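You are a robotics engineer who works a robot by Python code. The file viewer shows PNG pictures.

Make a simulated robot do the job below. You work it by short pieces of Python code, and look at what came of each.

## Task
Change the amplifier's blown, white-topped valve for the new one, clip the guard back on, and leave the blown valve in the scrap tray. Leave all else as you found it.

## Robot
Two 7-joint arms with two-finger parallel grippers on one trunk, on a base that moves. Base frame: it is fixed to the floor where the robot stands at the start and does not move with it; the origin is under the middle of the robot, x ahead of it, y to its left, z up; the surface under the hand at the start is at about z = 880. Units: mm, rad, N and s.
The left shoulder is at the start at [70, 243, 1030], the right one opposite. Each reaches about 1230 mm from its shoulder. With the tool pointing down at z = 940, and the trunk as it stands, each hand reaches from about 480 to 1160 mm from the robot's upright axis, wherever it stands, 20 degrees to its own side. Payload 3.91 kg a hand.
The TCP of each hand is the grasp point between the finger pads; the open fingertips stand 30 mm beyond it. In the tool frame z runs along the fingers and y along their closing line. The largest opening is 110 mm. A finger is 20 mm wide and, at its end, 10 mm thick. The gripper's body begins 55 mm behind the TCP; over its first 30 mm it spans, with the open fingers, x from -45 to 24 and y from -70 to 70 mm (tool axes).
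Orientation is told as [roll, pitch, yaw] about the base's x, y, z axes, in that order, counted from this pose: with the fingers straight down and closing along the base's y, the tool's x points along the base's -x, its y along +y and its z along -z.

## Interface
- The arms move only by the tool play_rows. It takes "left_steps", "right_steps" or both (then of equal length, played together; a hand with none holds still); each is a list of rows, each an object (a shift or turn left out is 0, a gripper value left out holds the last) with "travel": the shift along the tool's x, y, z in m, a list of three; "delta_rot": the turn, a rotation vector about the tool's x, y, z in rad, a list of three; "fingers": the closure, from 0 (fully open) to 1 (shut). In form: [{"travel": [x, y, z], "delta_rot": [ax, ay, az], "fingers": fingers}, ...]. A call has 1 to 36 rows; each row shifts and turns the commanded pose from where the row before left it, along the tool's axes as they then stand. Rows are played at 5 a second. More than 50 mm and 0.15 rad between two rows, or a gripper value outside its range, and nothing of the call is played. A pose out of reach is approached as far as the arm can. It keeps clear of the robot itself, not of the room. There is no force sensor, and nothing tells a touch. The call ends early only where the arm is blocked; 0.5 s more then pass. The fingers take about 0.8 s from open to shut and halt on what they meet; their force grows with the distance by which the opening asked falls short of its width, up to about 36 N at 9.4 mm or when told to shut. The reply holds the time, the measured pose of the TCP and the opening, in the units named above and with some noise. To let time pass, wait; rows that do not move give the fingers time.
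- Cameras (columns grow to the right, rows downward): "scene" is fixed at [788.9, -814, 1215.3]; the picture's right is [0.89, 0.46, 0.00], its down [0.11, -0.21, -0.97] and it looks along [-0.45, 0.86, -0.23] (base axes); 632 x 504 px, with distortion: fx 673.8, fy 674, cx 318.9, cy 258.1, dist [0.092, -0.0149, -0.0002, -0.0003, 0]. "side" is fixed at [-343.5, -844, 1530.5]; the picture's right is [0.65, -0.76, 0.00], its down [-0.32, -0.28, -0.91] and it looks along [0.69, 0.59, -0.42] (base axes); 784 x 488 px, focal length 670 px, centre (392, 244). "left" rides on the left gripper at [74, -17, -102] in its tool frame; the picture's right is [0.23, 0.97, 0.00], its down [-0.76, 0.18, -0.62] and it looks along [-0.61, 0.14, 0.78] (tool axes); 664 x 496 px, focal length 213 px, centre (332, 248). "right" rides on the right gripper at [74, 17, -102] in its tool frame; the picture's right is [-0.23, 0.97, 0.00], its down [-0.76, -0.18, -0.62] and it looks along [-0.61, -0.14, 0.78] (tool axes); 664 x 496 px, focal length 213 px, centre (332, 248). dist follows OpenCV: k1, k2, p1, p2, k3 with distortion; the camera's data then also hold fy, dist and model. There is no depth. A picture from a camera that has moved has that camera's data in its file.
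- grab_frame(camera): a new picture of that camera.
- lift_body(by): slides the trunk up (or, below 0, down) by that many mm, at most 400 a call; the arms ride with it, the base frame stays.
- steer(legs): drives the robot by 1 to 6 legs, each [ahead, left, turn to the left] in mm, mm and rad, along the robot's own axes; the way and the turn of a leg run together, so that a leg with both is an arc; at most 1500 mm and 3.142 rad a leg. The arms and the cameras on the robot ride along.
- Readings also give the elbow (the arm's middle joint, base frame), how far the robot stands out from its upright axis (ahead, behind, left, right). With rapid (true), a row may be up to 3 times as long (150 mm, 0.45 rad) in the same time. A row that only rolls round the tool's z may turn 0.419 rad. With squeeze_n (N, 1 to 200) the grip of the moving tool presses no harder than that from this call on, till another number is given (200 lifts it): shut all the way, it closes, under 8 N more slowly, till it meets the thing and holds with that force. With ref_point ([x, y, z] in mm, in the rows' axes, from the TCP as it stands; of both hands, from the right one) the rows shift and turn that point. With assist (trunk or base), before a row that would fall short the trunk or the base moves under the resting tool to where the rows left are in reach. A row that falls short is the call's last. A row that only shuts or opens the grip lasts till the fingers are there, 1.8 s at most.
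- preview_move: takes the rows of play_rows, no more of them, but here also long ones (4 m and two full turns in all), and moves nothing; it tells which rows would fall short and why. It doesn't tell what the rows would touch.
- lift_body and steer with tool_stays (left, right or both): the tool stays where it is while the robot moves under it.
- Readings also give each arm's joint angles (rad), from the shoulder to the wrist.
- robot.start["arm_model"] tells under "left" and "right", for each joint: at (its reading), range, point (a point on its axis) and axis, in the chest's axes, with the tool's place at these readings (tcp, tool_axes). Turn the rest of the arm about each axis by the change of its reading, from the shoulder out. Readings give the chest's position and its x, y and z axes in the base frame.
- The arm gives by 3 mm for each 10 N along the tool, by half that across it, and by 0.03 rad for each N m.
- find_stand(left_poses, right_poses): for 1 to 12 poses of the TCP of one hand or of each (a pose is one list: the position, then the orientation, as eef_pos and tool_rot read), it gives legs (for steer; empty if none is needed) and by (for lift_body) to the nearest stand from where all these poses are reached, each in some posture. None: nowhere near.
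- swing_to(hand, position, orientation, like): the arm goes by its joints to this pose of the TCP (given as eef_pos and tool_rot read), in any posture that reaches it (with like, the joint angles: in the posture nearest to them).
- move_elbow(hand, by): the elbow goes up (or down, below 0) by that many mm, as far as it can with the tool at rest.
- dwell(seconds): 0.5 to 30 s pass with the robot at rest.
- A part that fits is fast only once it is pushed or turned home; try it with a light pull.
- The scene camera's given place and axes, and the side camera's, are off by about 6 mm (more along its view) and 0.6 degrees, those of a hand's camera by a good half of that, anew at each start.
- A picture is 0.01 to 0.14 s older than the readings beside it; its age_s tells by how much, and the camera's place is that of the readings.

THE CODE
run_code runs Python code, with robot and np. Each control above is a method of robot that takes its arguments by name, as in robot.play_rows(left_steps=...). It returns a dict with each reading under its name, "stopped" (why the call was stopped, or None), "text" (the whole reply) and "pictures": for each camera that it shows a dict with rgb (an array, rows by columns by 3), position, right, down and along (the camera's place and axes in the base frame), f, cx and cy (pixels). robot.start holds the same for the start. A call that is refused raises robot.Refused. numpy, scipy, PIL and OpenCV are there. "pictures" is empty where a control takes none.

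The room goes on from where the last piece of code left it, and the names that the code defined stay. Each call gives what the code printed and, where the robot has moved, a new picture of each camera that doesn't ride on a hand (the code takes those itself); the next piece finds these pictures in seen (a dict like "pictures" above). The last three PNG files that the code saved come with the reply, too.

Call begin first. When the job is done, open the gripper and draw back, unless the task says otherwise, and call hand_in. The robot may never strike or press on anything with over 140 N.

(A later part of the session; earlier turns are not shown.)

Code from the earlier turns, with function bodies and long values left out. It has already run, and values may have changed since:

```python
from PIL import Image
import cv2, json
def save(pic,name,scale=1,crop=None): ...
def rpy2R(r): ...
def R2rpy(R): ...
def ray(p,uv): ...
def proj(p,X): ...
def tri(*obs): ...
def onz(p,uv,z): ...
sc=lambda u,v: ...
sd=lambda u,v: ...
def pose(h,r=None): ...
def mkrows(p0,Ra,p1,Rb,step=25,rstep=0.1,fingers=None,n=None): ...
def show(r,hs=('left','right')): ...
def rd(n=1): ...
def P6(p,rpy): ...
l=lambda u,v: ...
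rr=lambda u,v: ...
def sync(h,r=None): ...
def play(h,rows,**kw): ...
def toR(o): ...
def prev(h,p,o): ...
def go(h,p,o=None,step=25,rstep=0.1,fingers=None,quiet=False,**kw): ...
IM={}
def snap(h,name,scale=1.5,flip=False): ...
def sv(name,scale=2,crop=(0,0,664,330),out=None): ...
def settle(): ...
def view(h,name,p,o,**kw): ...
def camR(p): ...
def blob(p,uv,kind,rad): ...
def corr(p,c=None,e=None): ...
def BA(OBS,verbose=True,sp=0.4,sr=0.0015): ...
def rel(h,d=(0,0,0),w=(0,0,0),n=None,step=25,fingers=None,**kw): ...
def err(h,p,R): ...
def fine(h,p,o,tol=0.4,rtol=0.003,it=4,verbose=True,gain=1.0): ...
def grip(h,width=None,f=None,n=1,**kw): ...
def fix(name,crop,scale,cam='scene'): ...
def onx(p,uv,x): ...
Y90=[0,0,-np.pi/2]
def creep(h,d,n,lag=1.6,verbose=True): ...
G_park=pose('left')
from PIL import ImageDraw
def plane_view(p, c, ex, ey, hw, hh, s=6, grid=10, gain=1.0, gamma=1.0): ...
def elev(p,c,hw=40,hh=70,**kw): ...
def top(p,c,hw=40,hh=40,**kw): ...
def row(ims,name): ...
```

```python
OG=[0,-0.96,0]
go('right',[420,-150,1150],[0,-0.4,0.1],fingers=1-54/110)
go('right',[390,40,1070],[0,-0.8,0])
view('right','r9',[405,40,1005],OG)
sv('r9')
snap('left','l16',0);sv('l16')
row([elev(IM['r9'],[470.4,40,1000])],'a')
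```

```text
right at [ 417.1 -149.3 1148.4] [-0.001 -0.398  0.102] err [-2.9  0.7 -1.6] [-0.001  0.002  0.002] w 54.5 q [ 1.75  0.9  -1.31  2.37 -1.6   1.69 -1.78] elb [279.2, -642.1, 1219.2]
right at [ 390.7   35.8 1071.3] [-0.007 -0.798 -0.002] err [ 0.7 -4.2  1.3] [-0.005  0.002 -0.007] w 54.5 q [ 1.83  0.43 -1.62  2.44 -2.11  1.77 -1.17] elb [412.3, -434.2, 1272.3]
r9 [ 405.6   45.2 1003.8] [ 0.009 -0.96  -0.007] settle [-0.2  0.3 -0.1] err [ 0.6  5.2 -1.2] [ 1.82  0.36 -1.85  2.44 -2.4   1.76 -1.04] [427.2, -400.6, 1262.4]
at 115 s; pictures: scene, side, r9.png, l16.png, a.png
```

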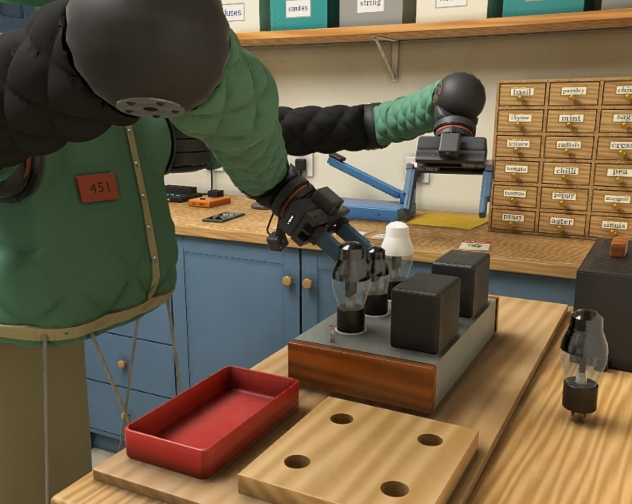

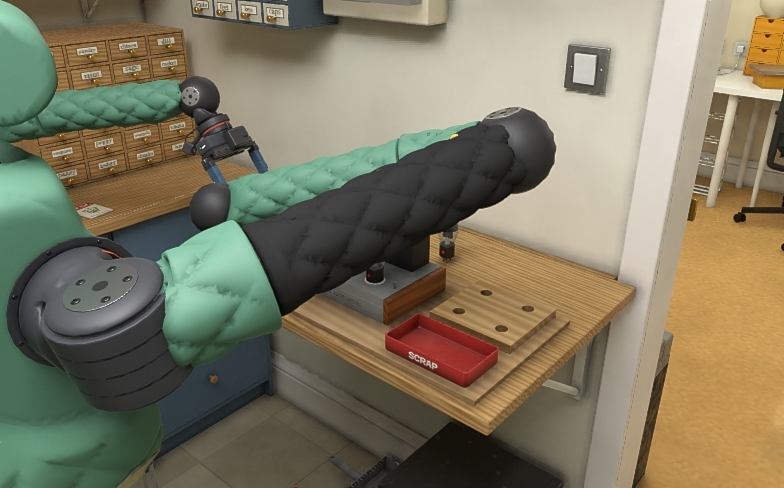

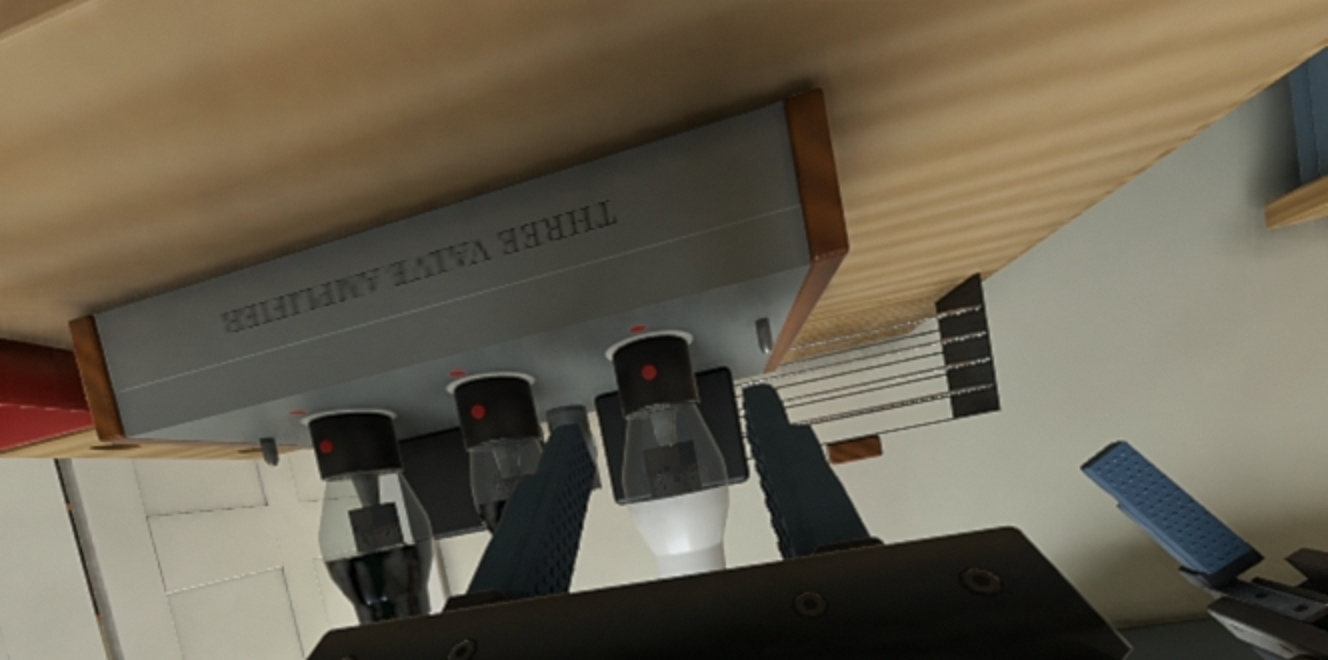

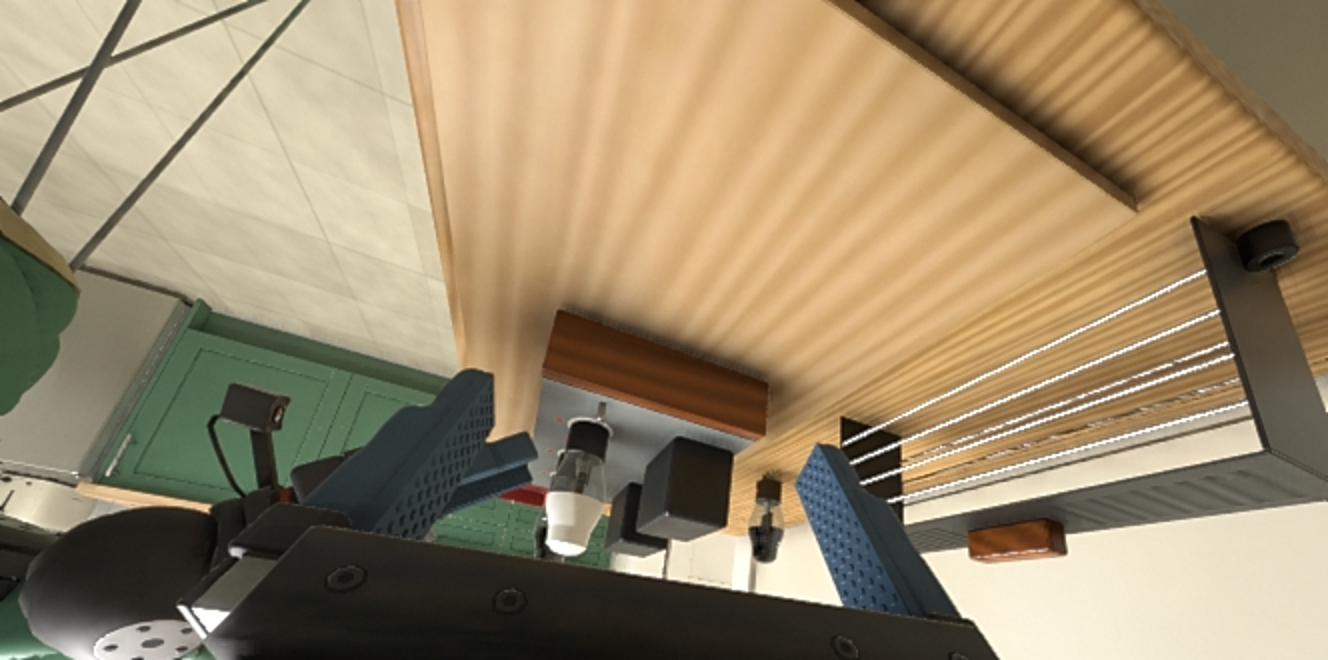

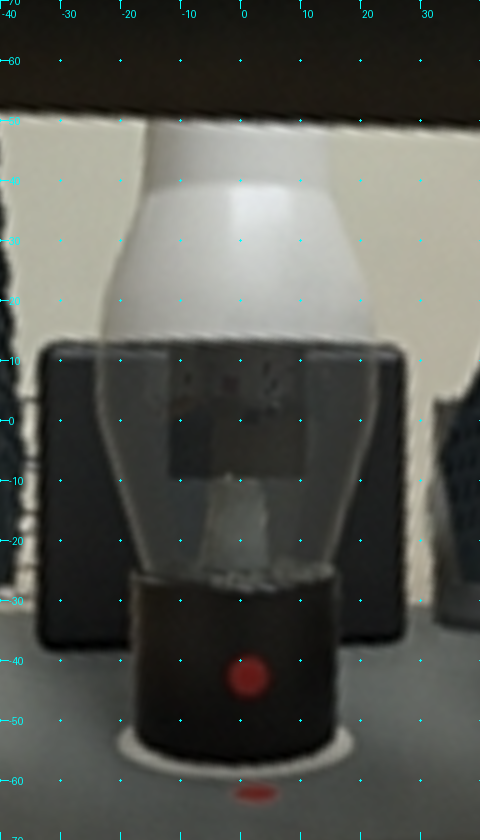

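```python
def fine2(h,p,o,tol=0.7,rtol=0.008,it=5,verbose=True):
    R=toR(o)
    for i in range(it+1):
        settle();e,w=err(h,p,R)
        if verbose: print('  fine',i,(-e).round(2),(-w).round(4))
        if (np.abs(e).max()<tol and np.abs(w).max()<rtol) or i==it: break
        g=np.where(np.abs(e)>2.5,e-np.sign(e)*1.0,e*0.5)
        gw=np.where(np.abs(w)>0.006,w-np.sign(w)*0.004,0)
        rel(h,g,gw)
    return e,w
fine2('right',[421,40.7,999.5],OG,tol=1.0)
rel('right',[20,0,-14],step=6)
fine2('right',[441,40.7,985.5],OG,tol=1.0)
rel('right',[13,0,-9],step=5)
fine2('right',[454,40.7,977],OG,tol=0.7)
snap('right','r10',0);sv('r10')
view('left','l17',[470,175,985],[0,-0.85,-1.5])
row([elev(IM['l17'],[470.4,40,1000],hw=70)],'a')
```

```text
fine 0 [-15.4   4.2   4.3] [ 0.0052 -0.      0.0004]
  fine 1 [-1.9 -1.9 -0. ] [ 0.0063 -0.      0.002 ]
  fine 2 [-1.2  1.8 -0.1] [-0.0023 -0.005   0.0017]
  fine 3 [ 0.3 -0.8 -0.4] [-0.0023 -0.005   0.0017]
  fine 0 [ 1.3 -0.   1.9] [-0.0034 -0.004   0.0011]
  fine 1 [ 0.3 -1.1  0.9] [-0.0034 -0.004   0.0011]
  fine 2 [ 0.3 -0.1 -1.6] [-0.0034 -0.004  -0.0019]
  fine 3 [0.8 0.7 0.4] [-0.0034 -0.004  -0.0019]
  fine 0 [-0.3 -2.2  0.7] [-0.0034 -0.004  -0.0019]
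  fine 1 [0.7 1.  0.3] [-0.0034 -0.004  -0.0019]
  fine 2 [-0.2 -0.  -0.6] [-0.0034 -0.004  -0.0019]
l17 [469.4 174.2 984.3] [ 0.005 -0.851 -1.5  ] settle [ 0.6  1.1 -0.5] err [-0.6 -0.8 -0.7] [ 1.42  1.17 -1.46  2.22  1.96 -0.84 -0.63] [165.3, 726.3, 1112.4]
at 130 s; pictures: scene, side, r10.png, a.png
```

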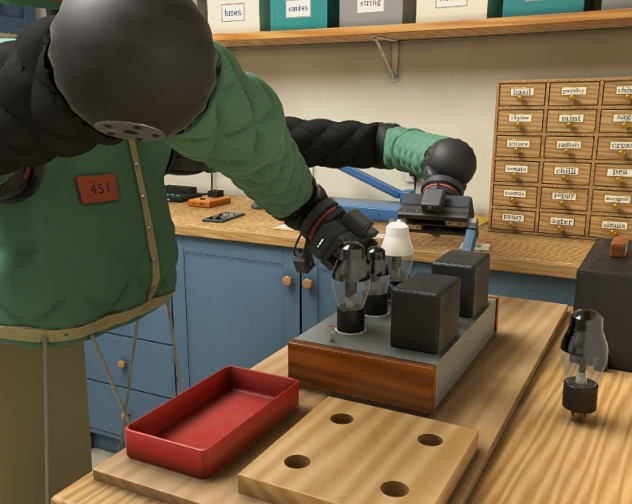

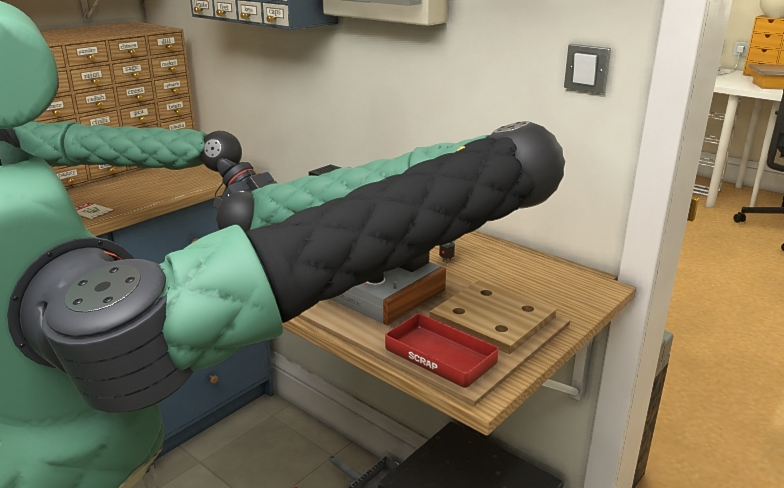

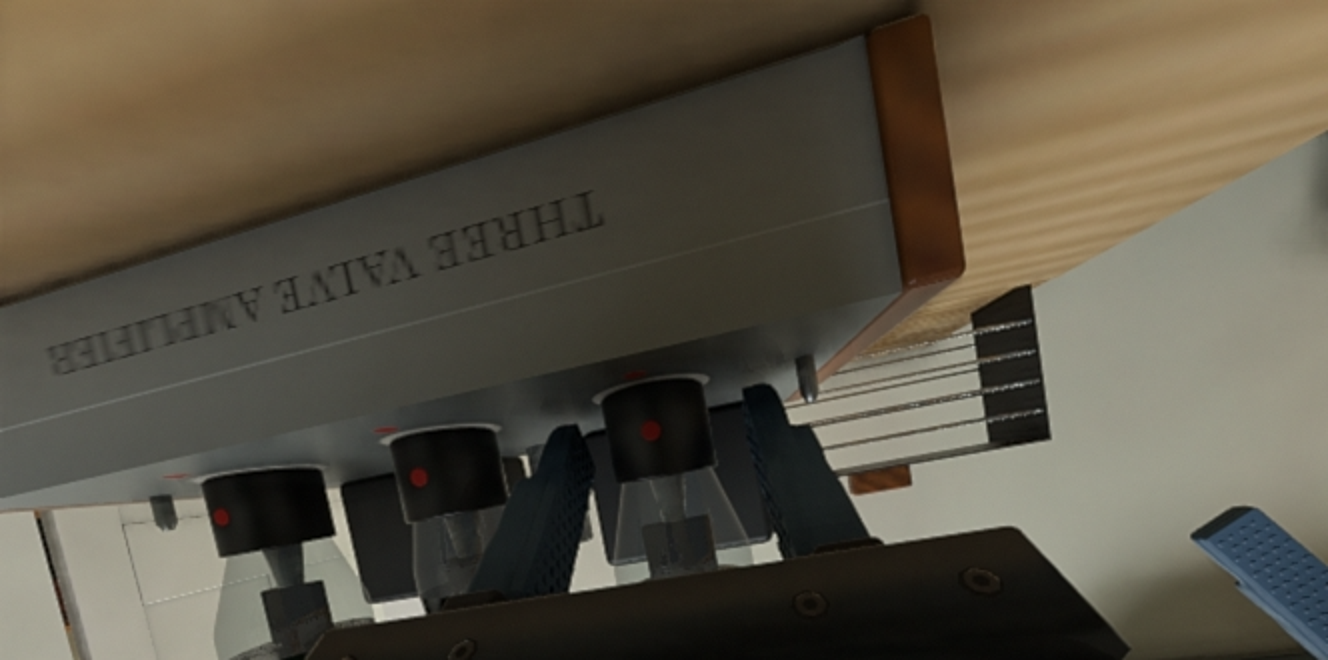

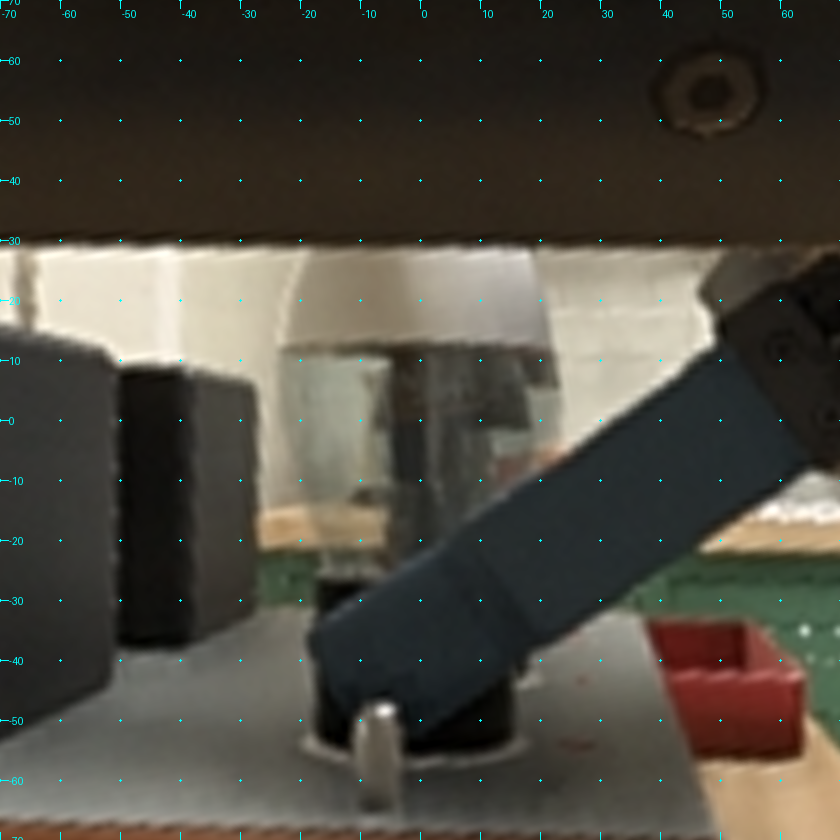

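```python
fine2('right',[454,40.7,977],OG,tol=0.8)
grip('right',f=1.0,n=2,squeeze_n=30);settle();V_old=pose('right');print(V_old[0],R2rpy(V_old[1]))
snap('right','r11',0);snap('left','l18',0)
creep('right',[0,0,2],9,lag=7)
settle();snap('right','r12',0);snap('left','l19',0)
row([elev(IM[n],[470.4,40,975],hw=40,hh=40,s=8) for n in ['l18','l19']],'a')
row([elev(IM[n],[470.4,40,975],hw=40,hh=40,s=8,gamma=0.7) for n in ['r11','r12']],'b')
```

```text
fine 0 [-0.2 -0.  -0.6] [-0.0034 -0.004  -0.0019]
right width 32.8 [453.5  40.2 976.8]
[453.5  40.2 976.8] [-0.005 -0.965  0.007]
[453.5  40.2 976.8] [-0.005, -0.965, 0.007] 32.8 short 2.0
[453.8  40.2 977. ] [-0.007, -0.959, 0.01] 32.8 short 3.8
[453.5  41.1 978.5] [0.001, -0.957, 0.001] 32.8 short 4.3
[453.7  40.9 983.6] [-0.001, -0.965, 0.002] 32.8 short 1.2
[453.5  40.8 983.8] [-0.003, -0.964, 0.004] 32.8 short 3.0
[452.6  41.2 986.6] [-0.004, -0.963, 0.002] 32.8 short 2.2
[453.   40.4 988. ] [-0.01, -0.963, 0.009] 32.8 short 2.8
[453.9  41.6 990.7] [-0.001, -0.965, 0.003] 32.8 short 2.1
[453.4  42.5 992.9] [-0.001, -0.963, 0.005] 32.8 short 1.9
at 138 s; pictures: scene, side, a.png, b.png
```

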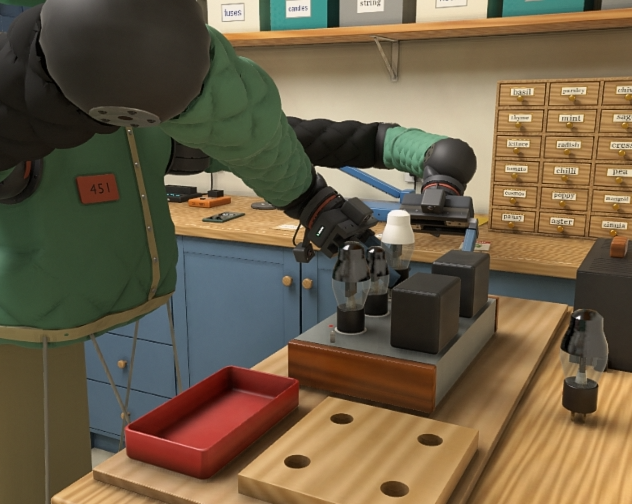

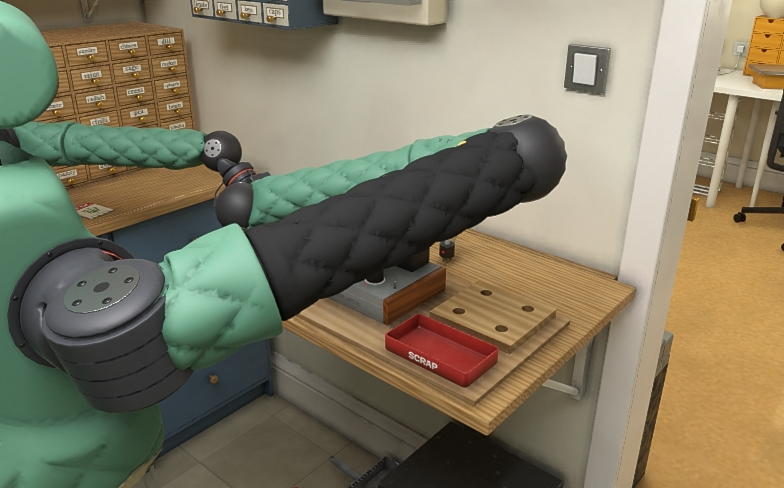

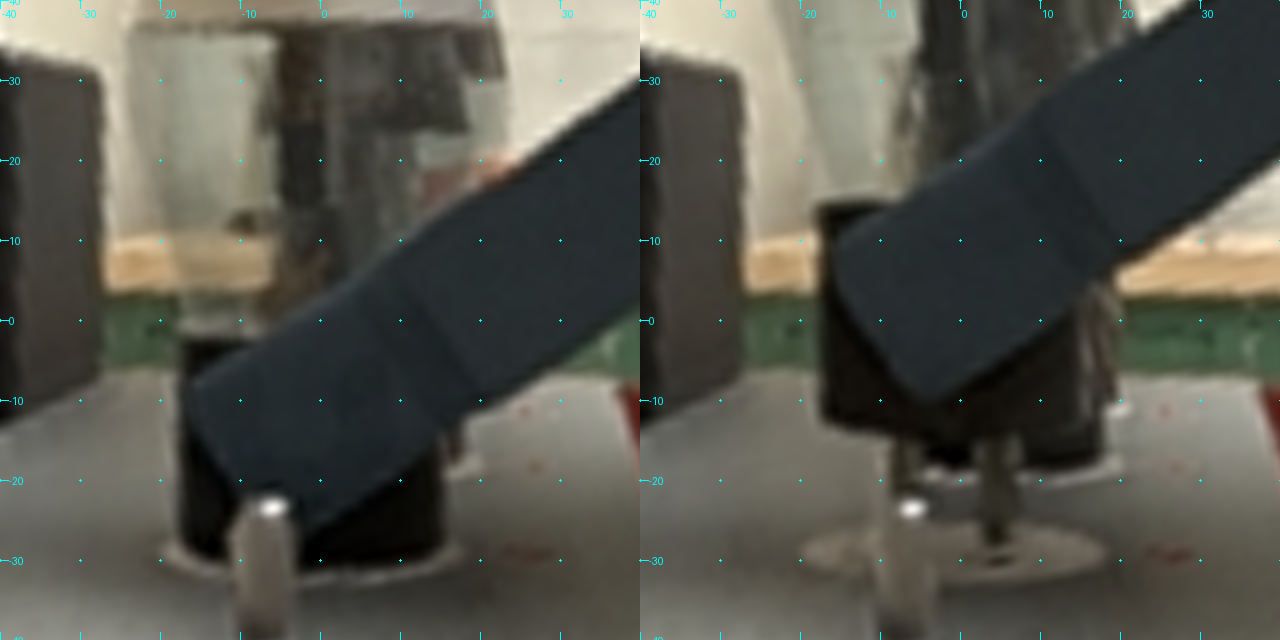

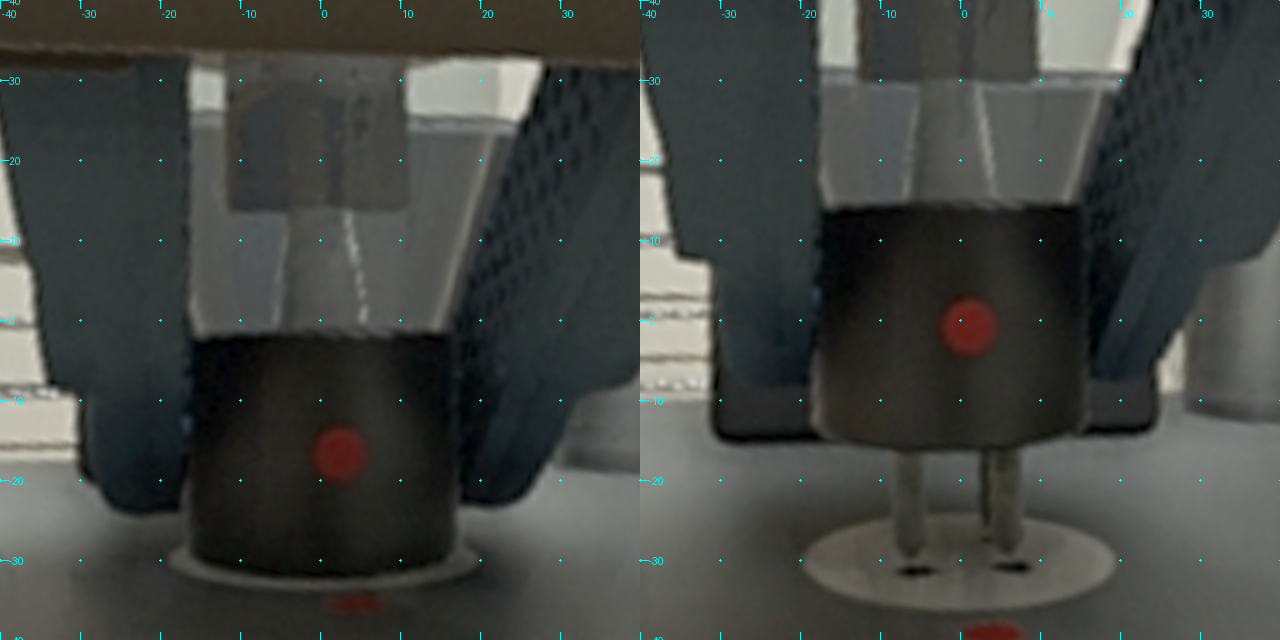

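```python
rel('right',[0,0,15],step=8);settle();snap('right','r13',0)
go('right',[410,40,1050],OG,step=12)
go('left',[470,230,1040],[0,-0.7,-1.5],quiet=True)
go('right',[400,-60,1130],[0,-0.6,0],step=20)
go('right',[416,-286,1100],[0,0,-0.6],step=20,rstep=0.08)
OT=[0,0.506,-np.pi/2]
go('right',[416.5,-286,1000],OT,step=15,rstep=0.08)
settle();snap('right','r14',0);sv('r14')
fix('a',(80,250,380,504),3)
```

```text
right at [ 412.1   40.3 1048.8] [-0.001 -0.963  0.005] err [ 2.1  0.3 -1.2] [-0.001 -0.003  0.004] w 32.8 q [ 1.88  0.39 -1.8   2.44 -2.33  1.74 -1.09] elb [416.3, -413.9, 1296.6]
right at [ 399.3  -61.2 1130.6] [ 0.003 -0.593 -0.002] err [-0.7 -1.2  0.6] [ 0.002  0.007 -0.   ] w 32.8 q [ 1.96  0.7  -1.59  2.44 -1.79  1.59 -1.4 ] elb [326.7, -562.8, 1317.6]
right at [ 415.9 -285.5 1102.3] [ 0.006 -0.005 -0.598] err [-0.1  0.5  2.3] [ 0.002 -0.008  0.002] w 32.8 q [ 1.89  1.14 -1.6   2.27 -1.31  1.68 -1.41] elb [167.3, -720.3, 1230.0]
right at [ 415.4 -287.2  996.8] [-0.006  0.504 -1.578] err [-1.1 -1.2 -3.2] [-0.002  0.005 -0.004] w 32.8 q [ 1.73  1.33 -1.7   2.27 -1.21  1.17 -0.69] elb [84.3, -762.0, 1166.0]
at 151 s; pictures: scene, side, r14.png, a.png
```

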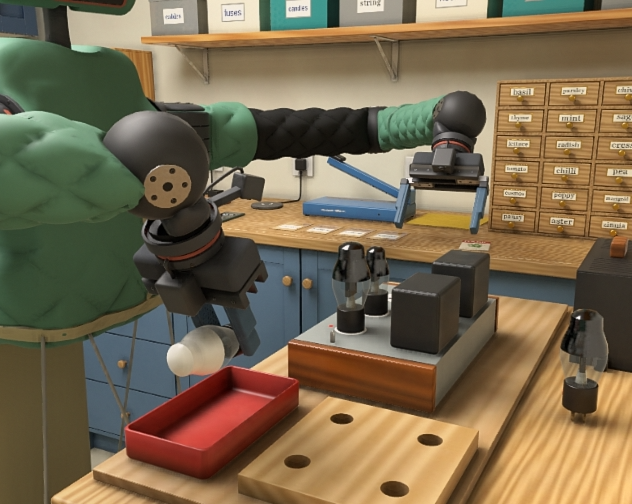

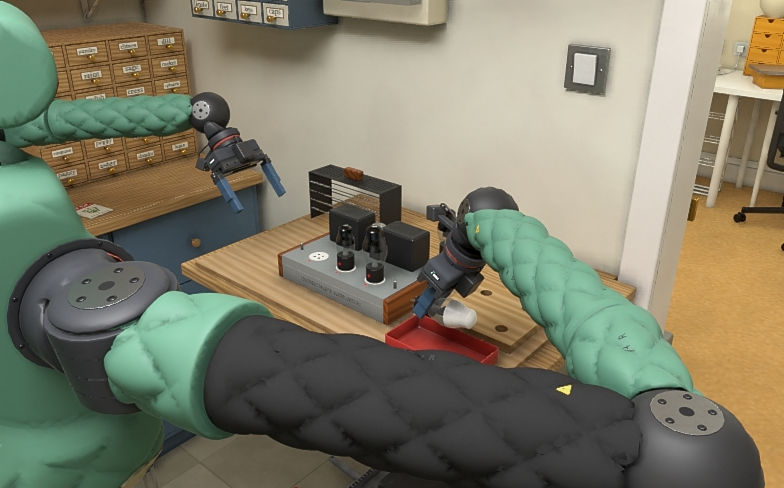

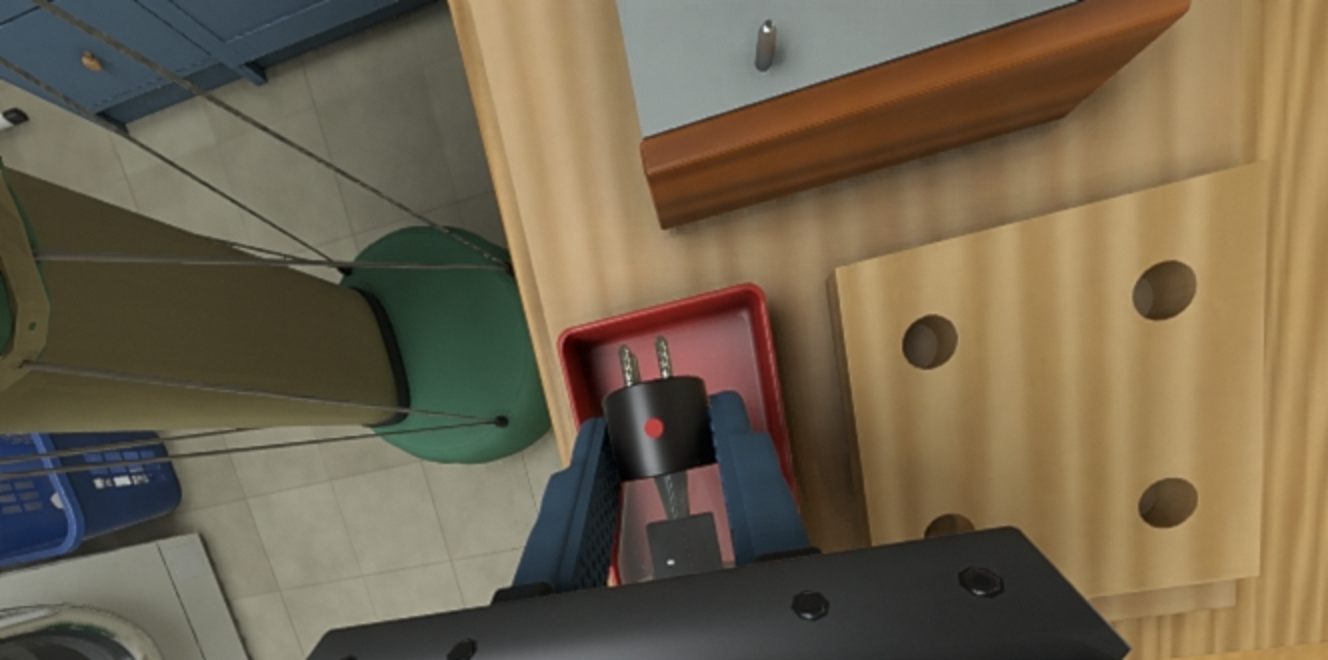

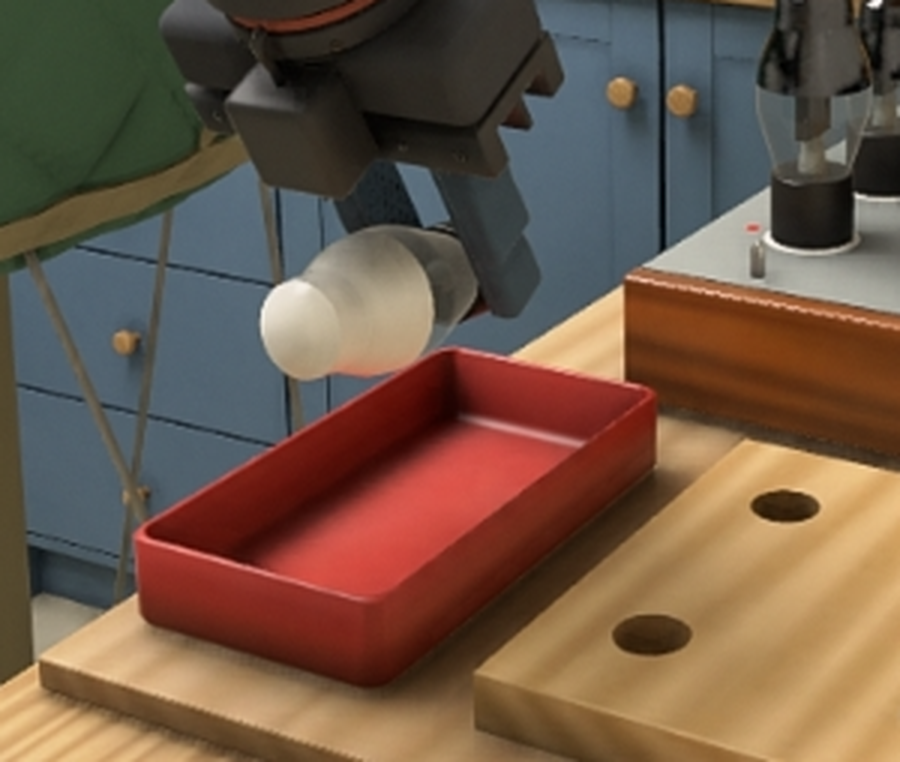

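```python
go('right',[416.5,-286,955],OT,step=10)
fine2('right',[416.5,-286,940],OT,tol=1.2,it=2)
creep('right',[0,0,-2],10,lag=3.0)
settle();snap('right','r15',0);sv('r15')
fix('a',(80,280,380,504),3)
```

```text
right at [ 417.1 -283.9  957.3] [ 0.002  0.508 -1.566] err [0.6 2.1 2.3] [ 0.002 -0.002  0.004] w 32.8 q [ 1.67  1.32 -1.72  2.27 -1.27  1.11 -0.72] elb [86.3, -757.5, 1156.8]
  fine 0 [ 0.5  2.2 17.3] [ 0.002  -0.0017  0.0038]
  fine 1 [ 0.8 -0.8  0.2] [ 0.001  -0.0009  0.0043]
[ 416.6 -287.2  938.7] [0.001, 0.507, -1.566] 32.8 short 0.5
[ 416.2 -285.6  936.4] [0.001, 0.507, -1.566] 32.8 short 0.2
[ 417.7 -286.   934.6] [0.001, 0.507, -1.566] 32.8 short 0.4
[ 416.8 -287.1  933.4] [0.005, 0.507, -1.564] 32.8 short 1.2
[ 417.5 -286.5  934.6] [0.003, 0.503, -1.565] 32.8 short 4.4
at 158 s; pictures: scene, side, r15.png, a.png
```

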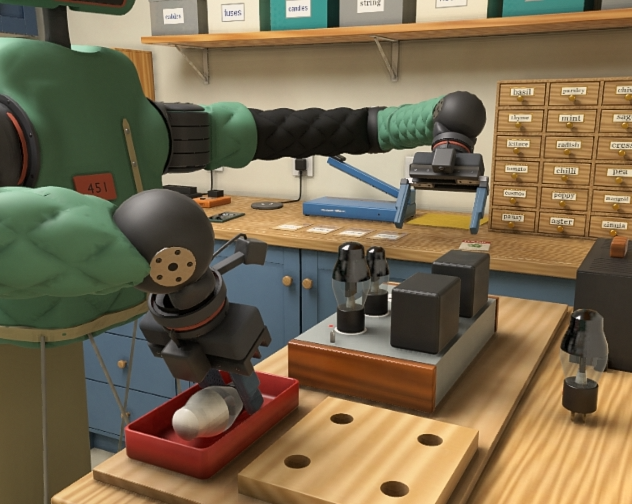

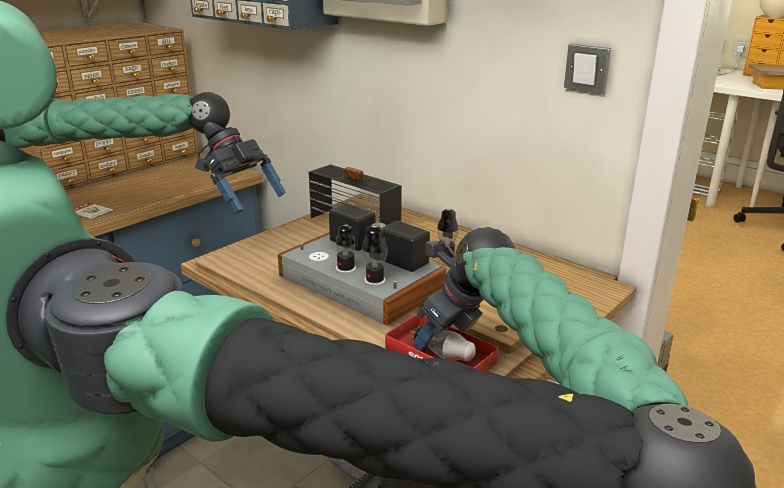

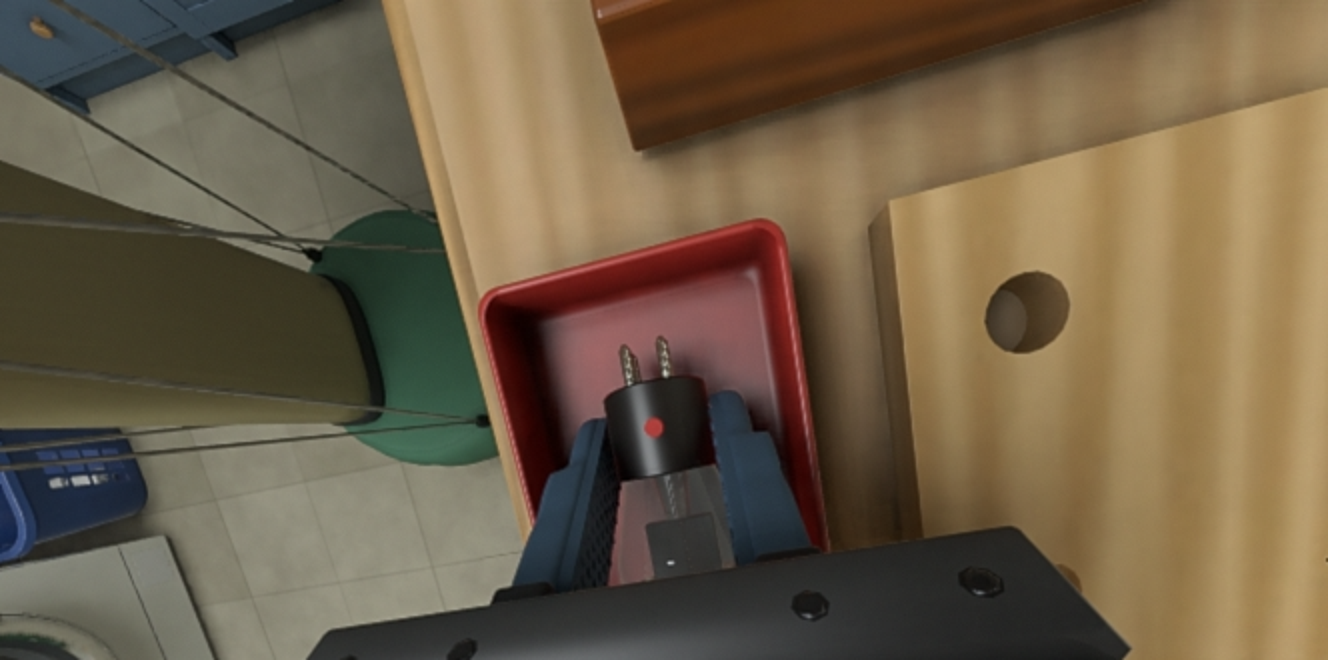

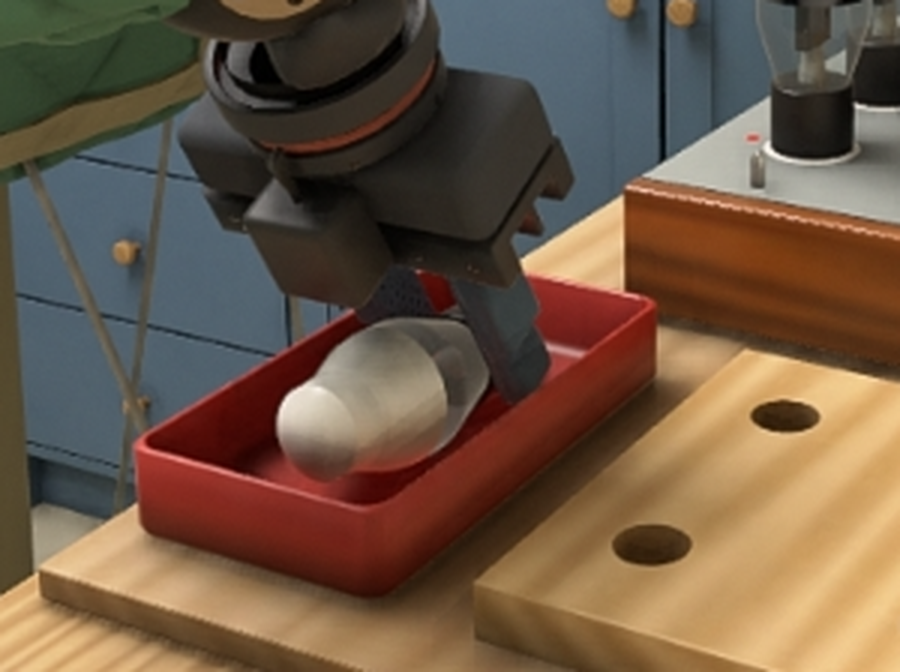

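```python
print(pose('right')[0])
creep('right',[0,0,-1.5],6,lag=2.2)
settle();print(pose('right')[0]);snap('right','r16',0)
d=np.abs(IM['r16']['rgb'].astype(int)-IM['r14']['rgb'].astype(int))
row([Image.fromarray(IM[n]['rgb']).crop((280,150,390,300)).resize((550,750),Image.BICUBIC) for n in ['r14','r16']],'b')
```

```text
[ 417.7 -286.5  934.6]
[ 417.9 -286.5  934.5] [0.003, 0.504, -1.565] 32.8 short 1.4
[ 418.  -286.4  934.3] [0.003, 0.506, -1.567] 32.8 short 2.7
[ 418.5 -286.7  932.9]
at 159 s; pictures: scene, side, b.png
```

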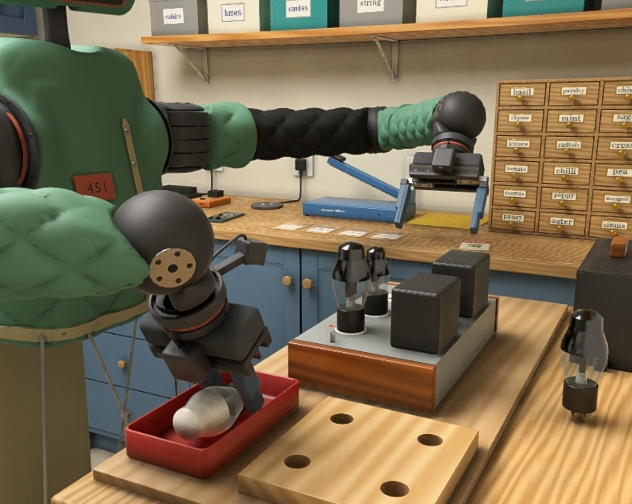

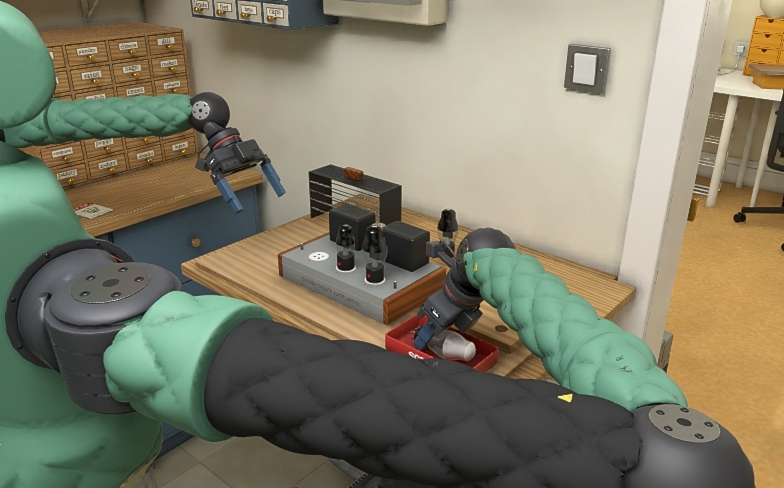

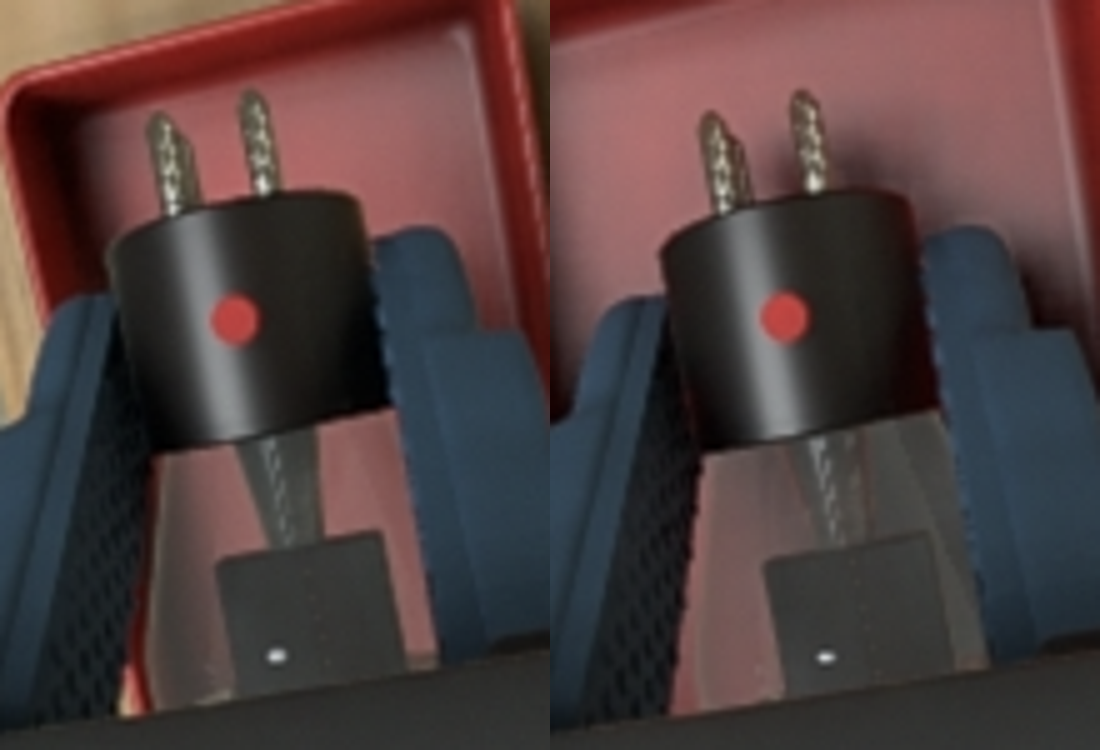

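```python
rel('right',[0,0,1.5],n=1);print(pose('right')[0])
grip('right',width=31,n=2);grip('right',width=36,n=2);snap('right','r17',0)
grip('right',width=44,n=2);settle();print(pose('right')[0]);snap('right','r18',0)
row([Image.fromarray(IM[n]['rgb']).crop((260,120,410,300)).resize((600,720),Image.BICUBIC) for n in ['r17','r18']],'b')
fix('a',(80,280,380,504),3)
```

```text
[ 418.6 -286.7  933. ]
right width 33.3 [ 418.4 -286.5  932.4]
right width 36.0 [ 418.4 -286.3  928.5]
right width 43.7 [ 418.1 -286.   928.3]
[ 418.  -286.   928.3]
at 162 s; pictures: scene, side, b.png, a.png
```

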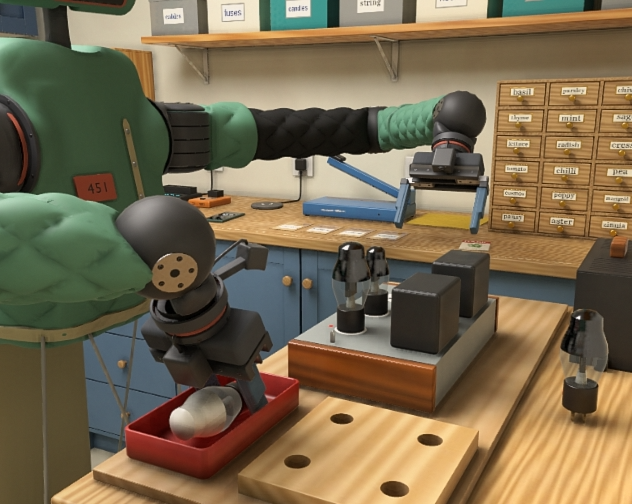

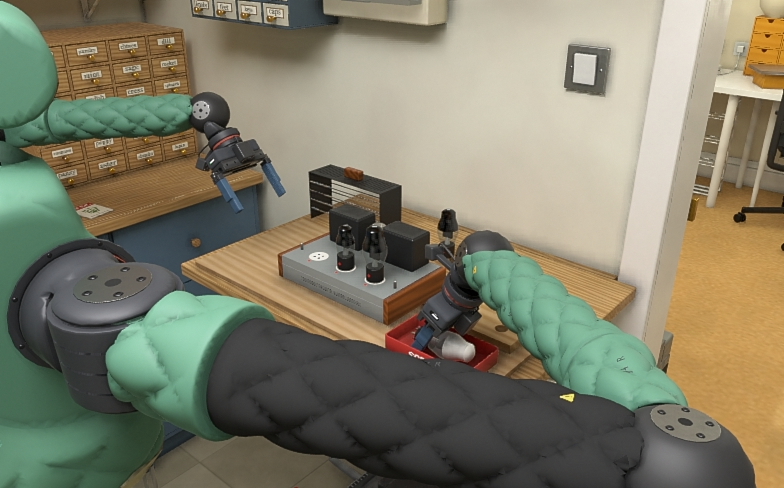

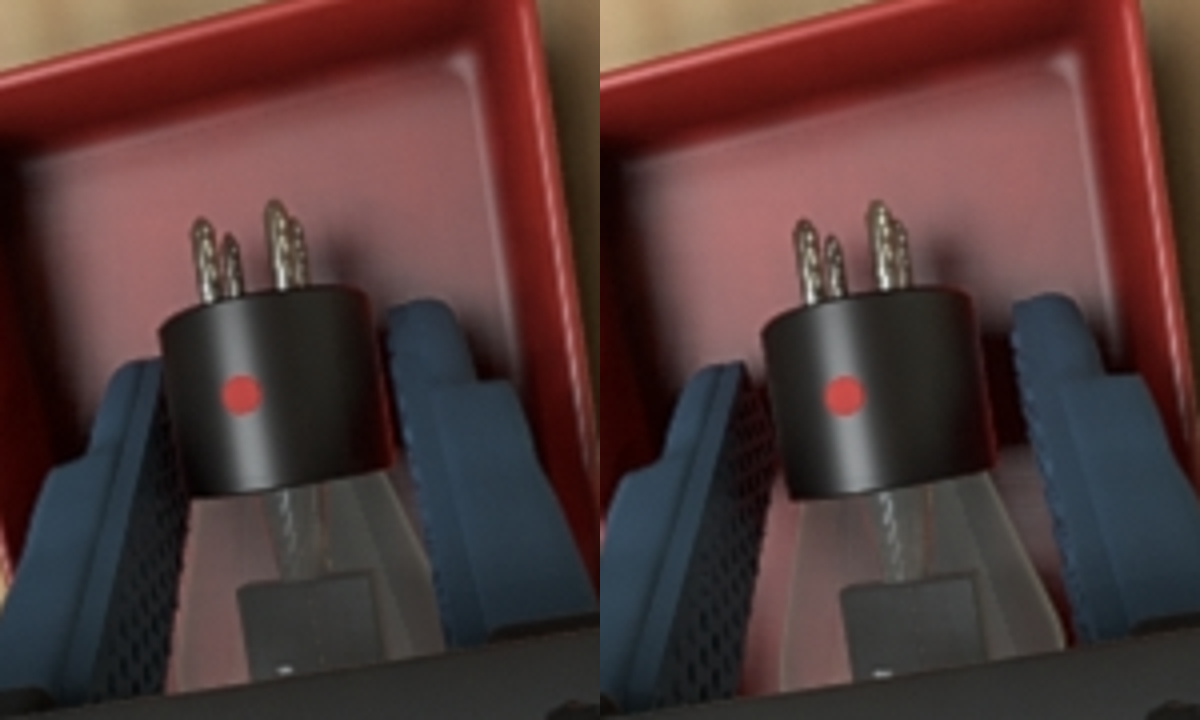

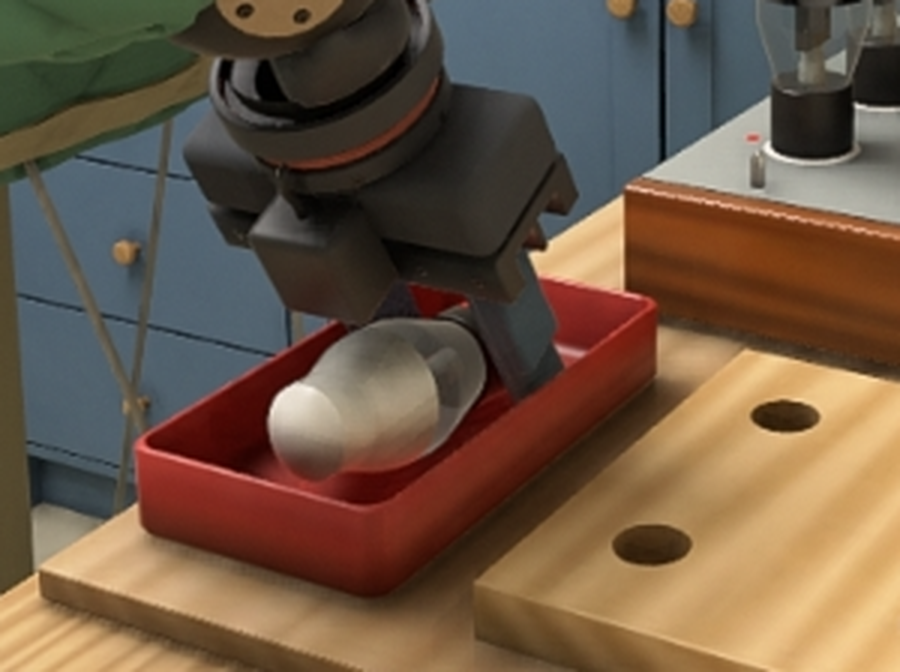

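```python
grip('right',width=50,n=1)
rel('right',[0,-5,60],step=10)
go('right',[430,-280,1100],[0,0.2,-1.2],quiet=True)
settle();snap('right','r19',0);sv('r19')
go('right',[450,-150,1150],[0,0,-0.3],quiet=True,fingers=1-20/110)
go('left',[470,290,1040],[0,-0.7,-1.5],quiet=True)
go('right',[490,40,1130],[0,0,0],quiet=True)
view('right','r20',[495,45,1100],[0,0.15,0])
view('right','r21',[480,60,1060],[0,0.0,-0.6])
view('right','r22',[425,45,1030],[0,-0.35,0])
row([top(IM[n],[470.5,40.5,946.5],hw=25,hh=35,s=9,grid=5) for n in ['r20','r21','r22']],'b')
```

```text
right width 49.5 [ 417.5 -285.1  927.2]
r20 [ 496.1   46.4 1098.6] [ 0.001  0.151 -0.002] settle [ 1.  -0.4 -0.1] err [ 1.1  1.4 -1.4] [ 1.8   0.45 -1.56  1.88 -1.2   1.63 -1.7 ] [412.1, -448.1, 1262.4]
r21 [ 478.2   58.4 1060.6] [ 0.003 -0.002 -0.592] settle [0.7 0.  0.3] err [-1.8 -1.6  0.6] [ 1.85  0.44 -1.66  1.99 -1.34  1.49 -1.03] [406.3, -441.2, 1285.5]
r22 [ 425.8   45.  1029.7] [-0.001 -0.347 -0.003] settle [ 0.2 -0.2  0. ] err [ 0.8  0.  -0.3] [ 1.89  0.45 -1.74  2.24 -1.71  1.45 -1.34] [398.4, -446.8, 1299.8]
at 179 s; pictures: scene, side, r19.png, b.png
```

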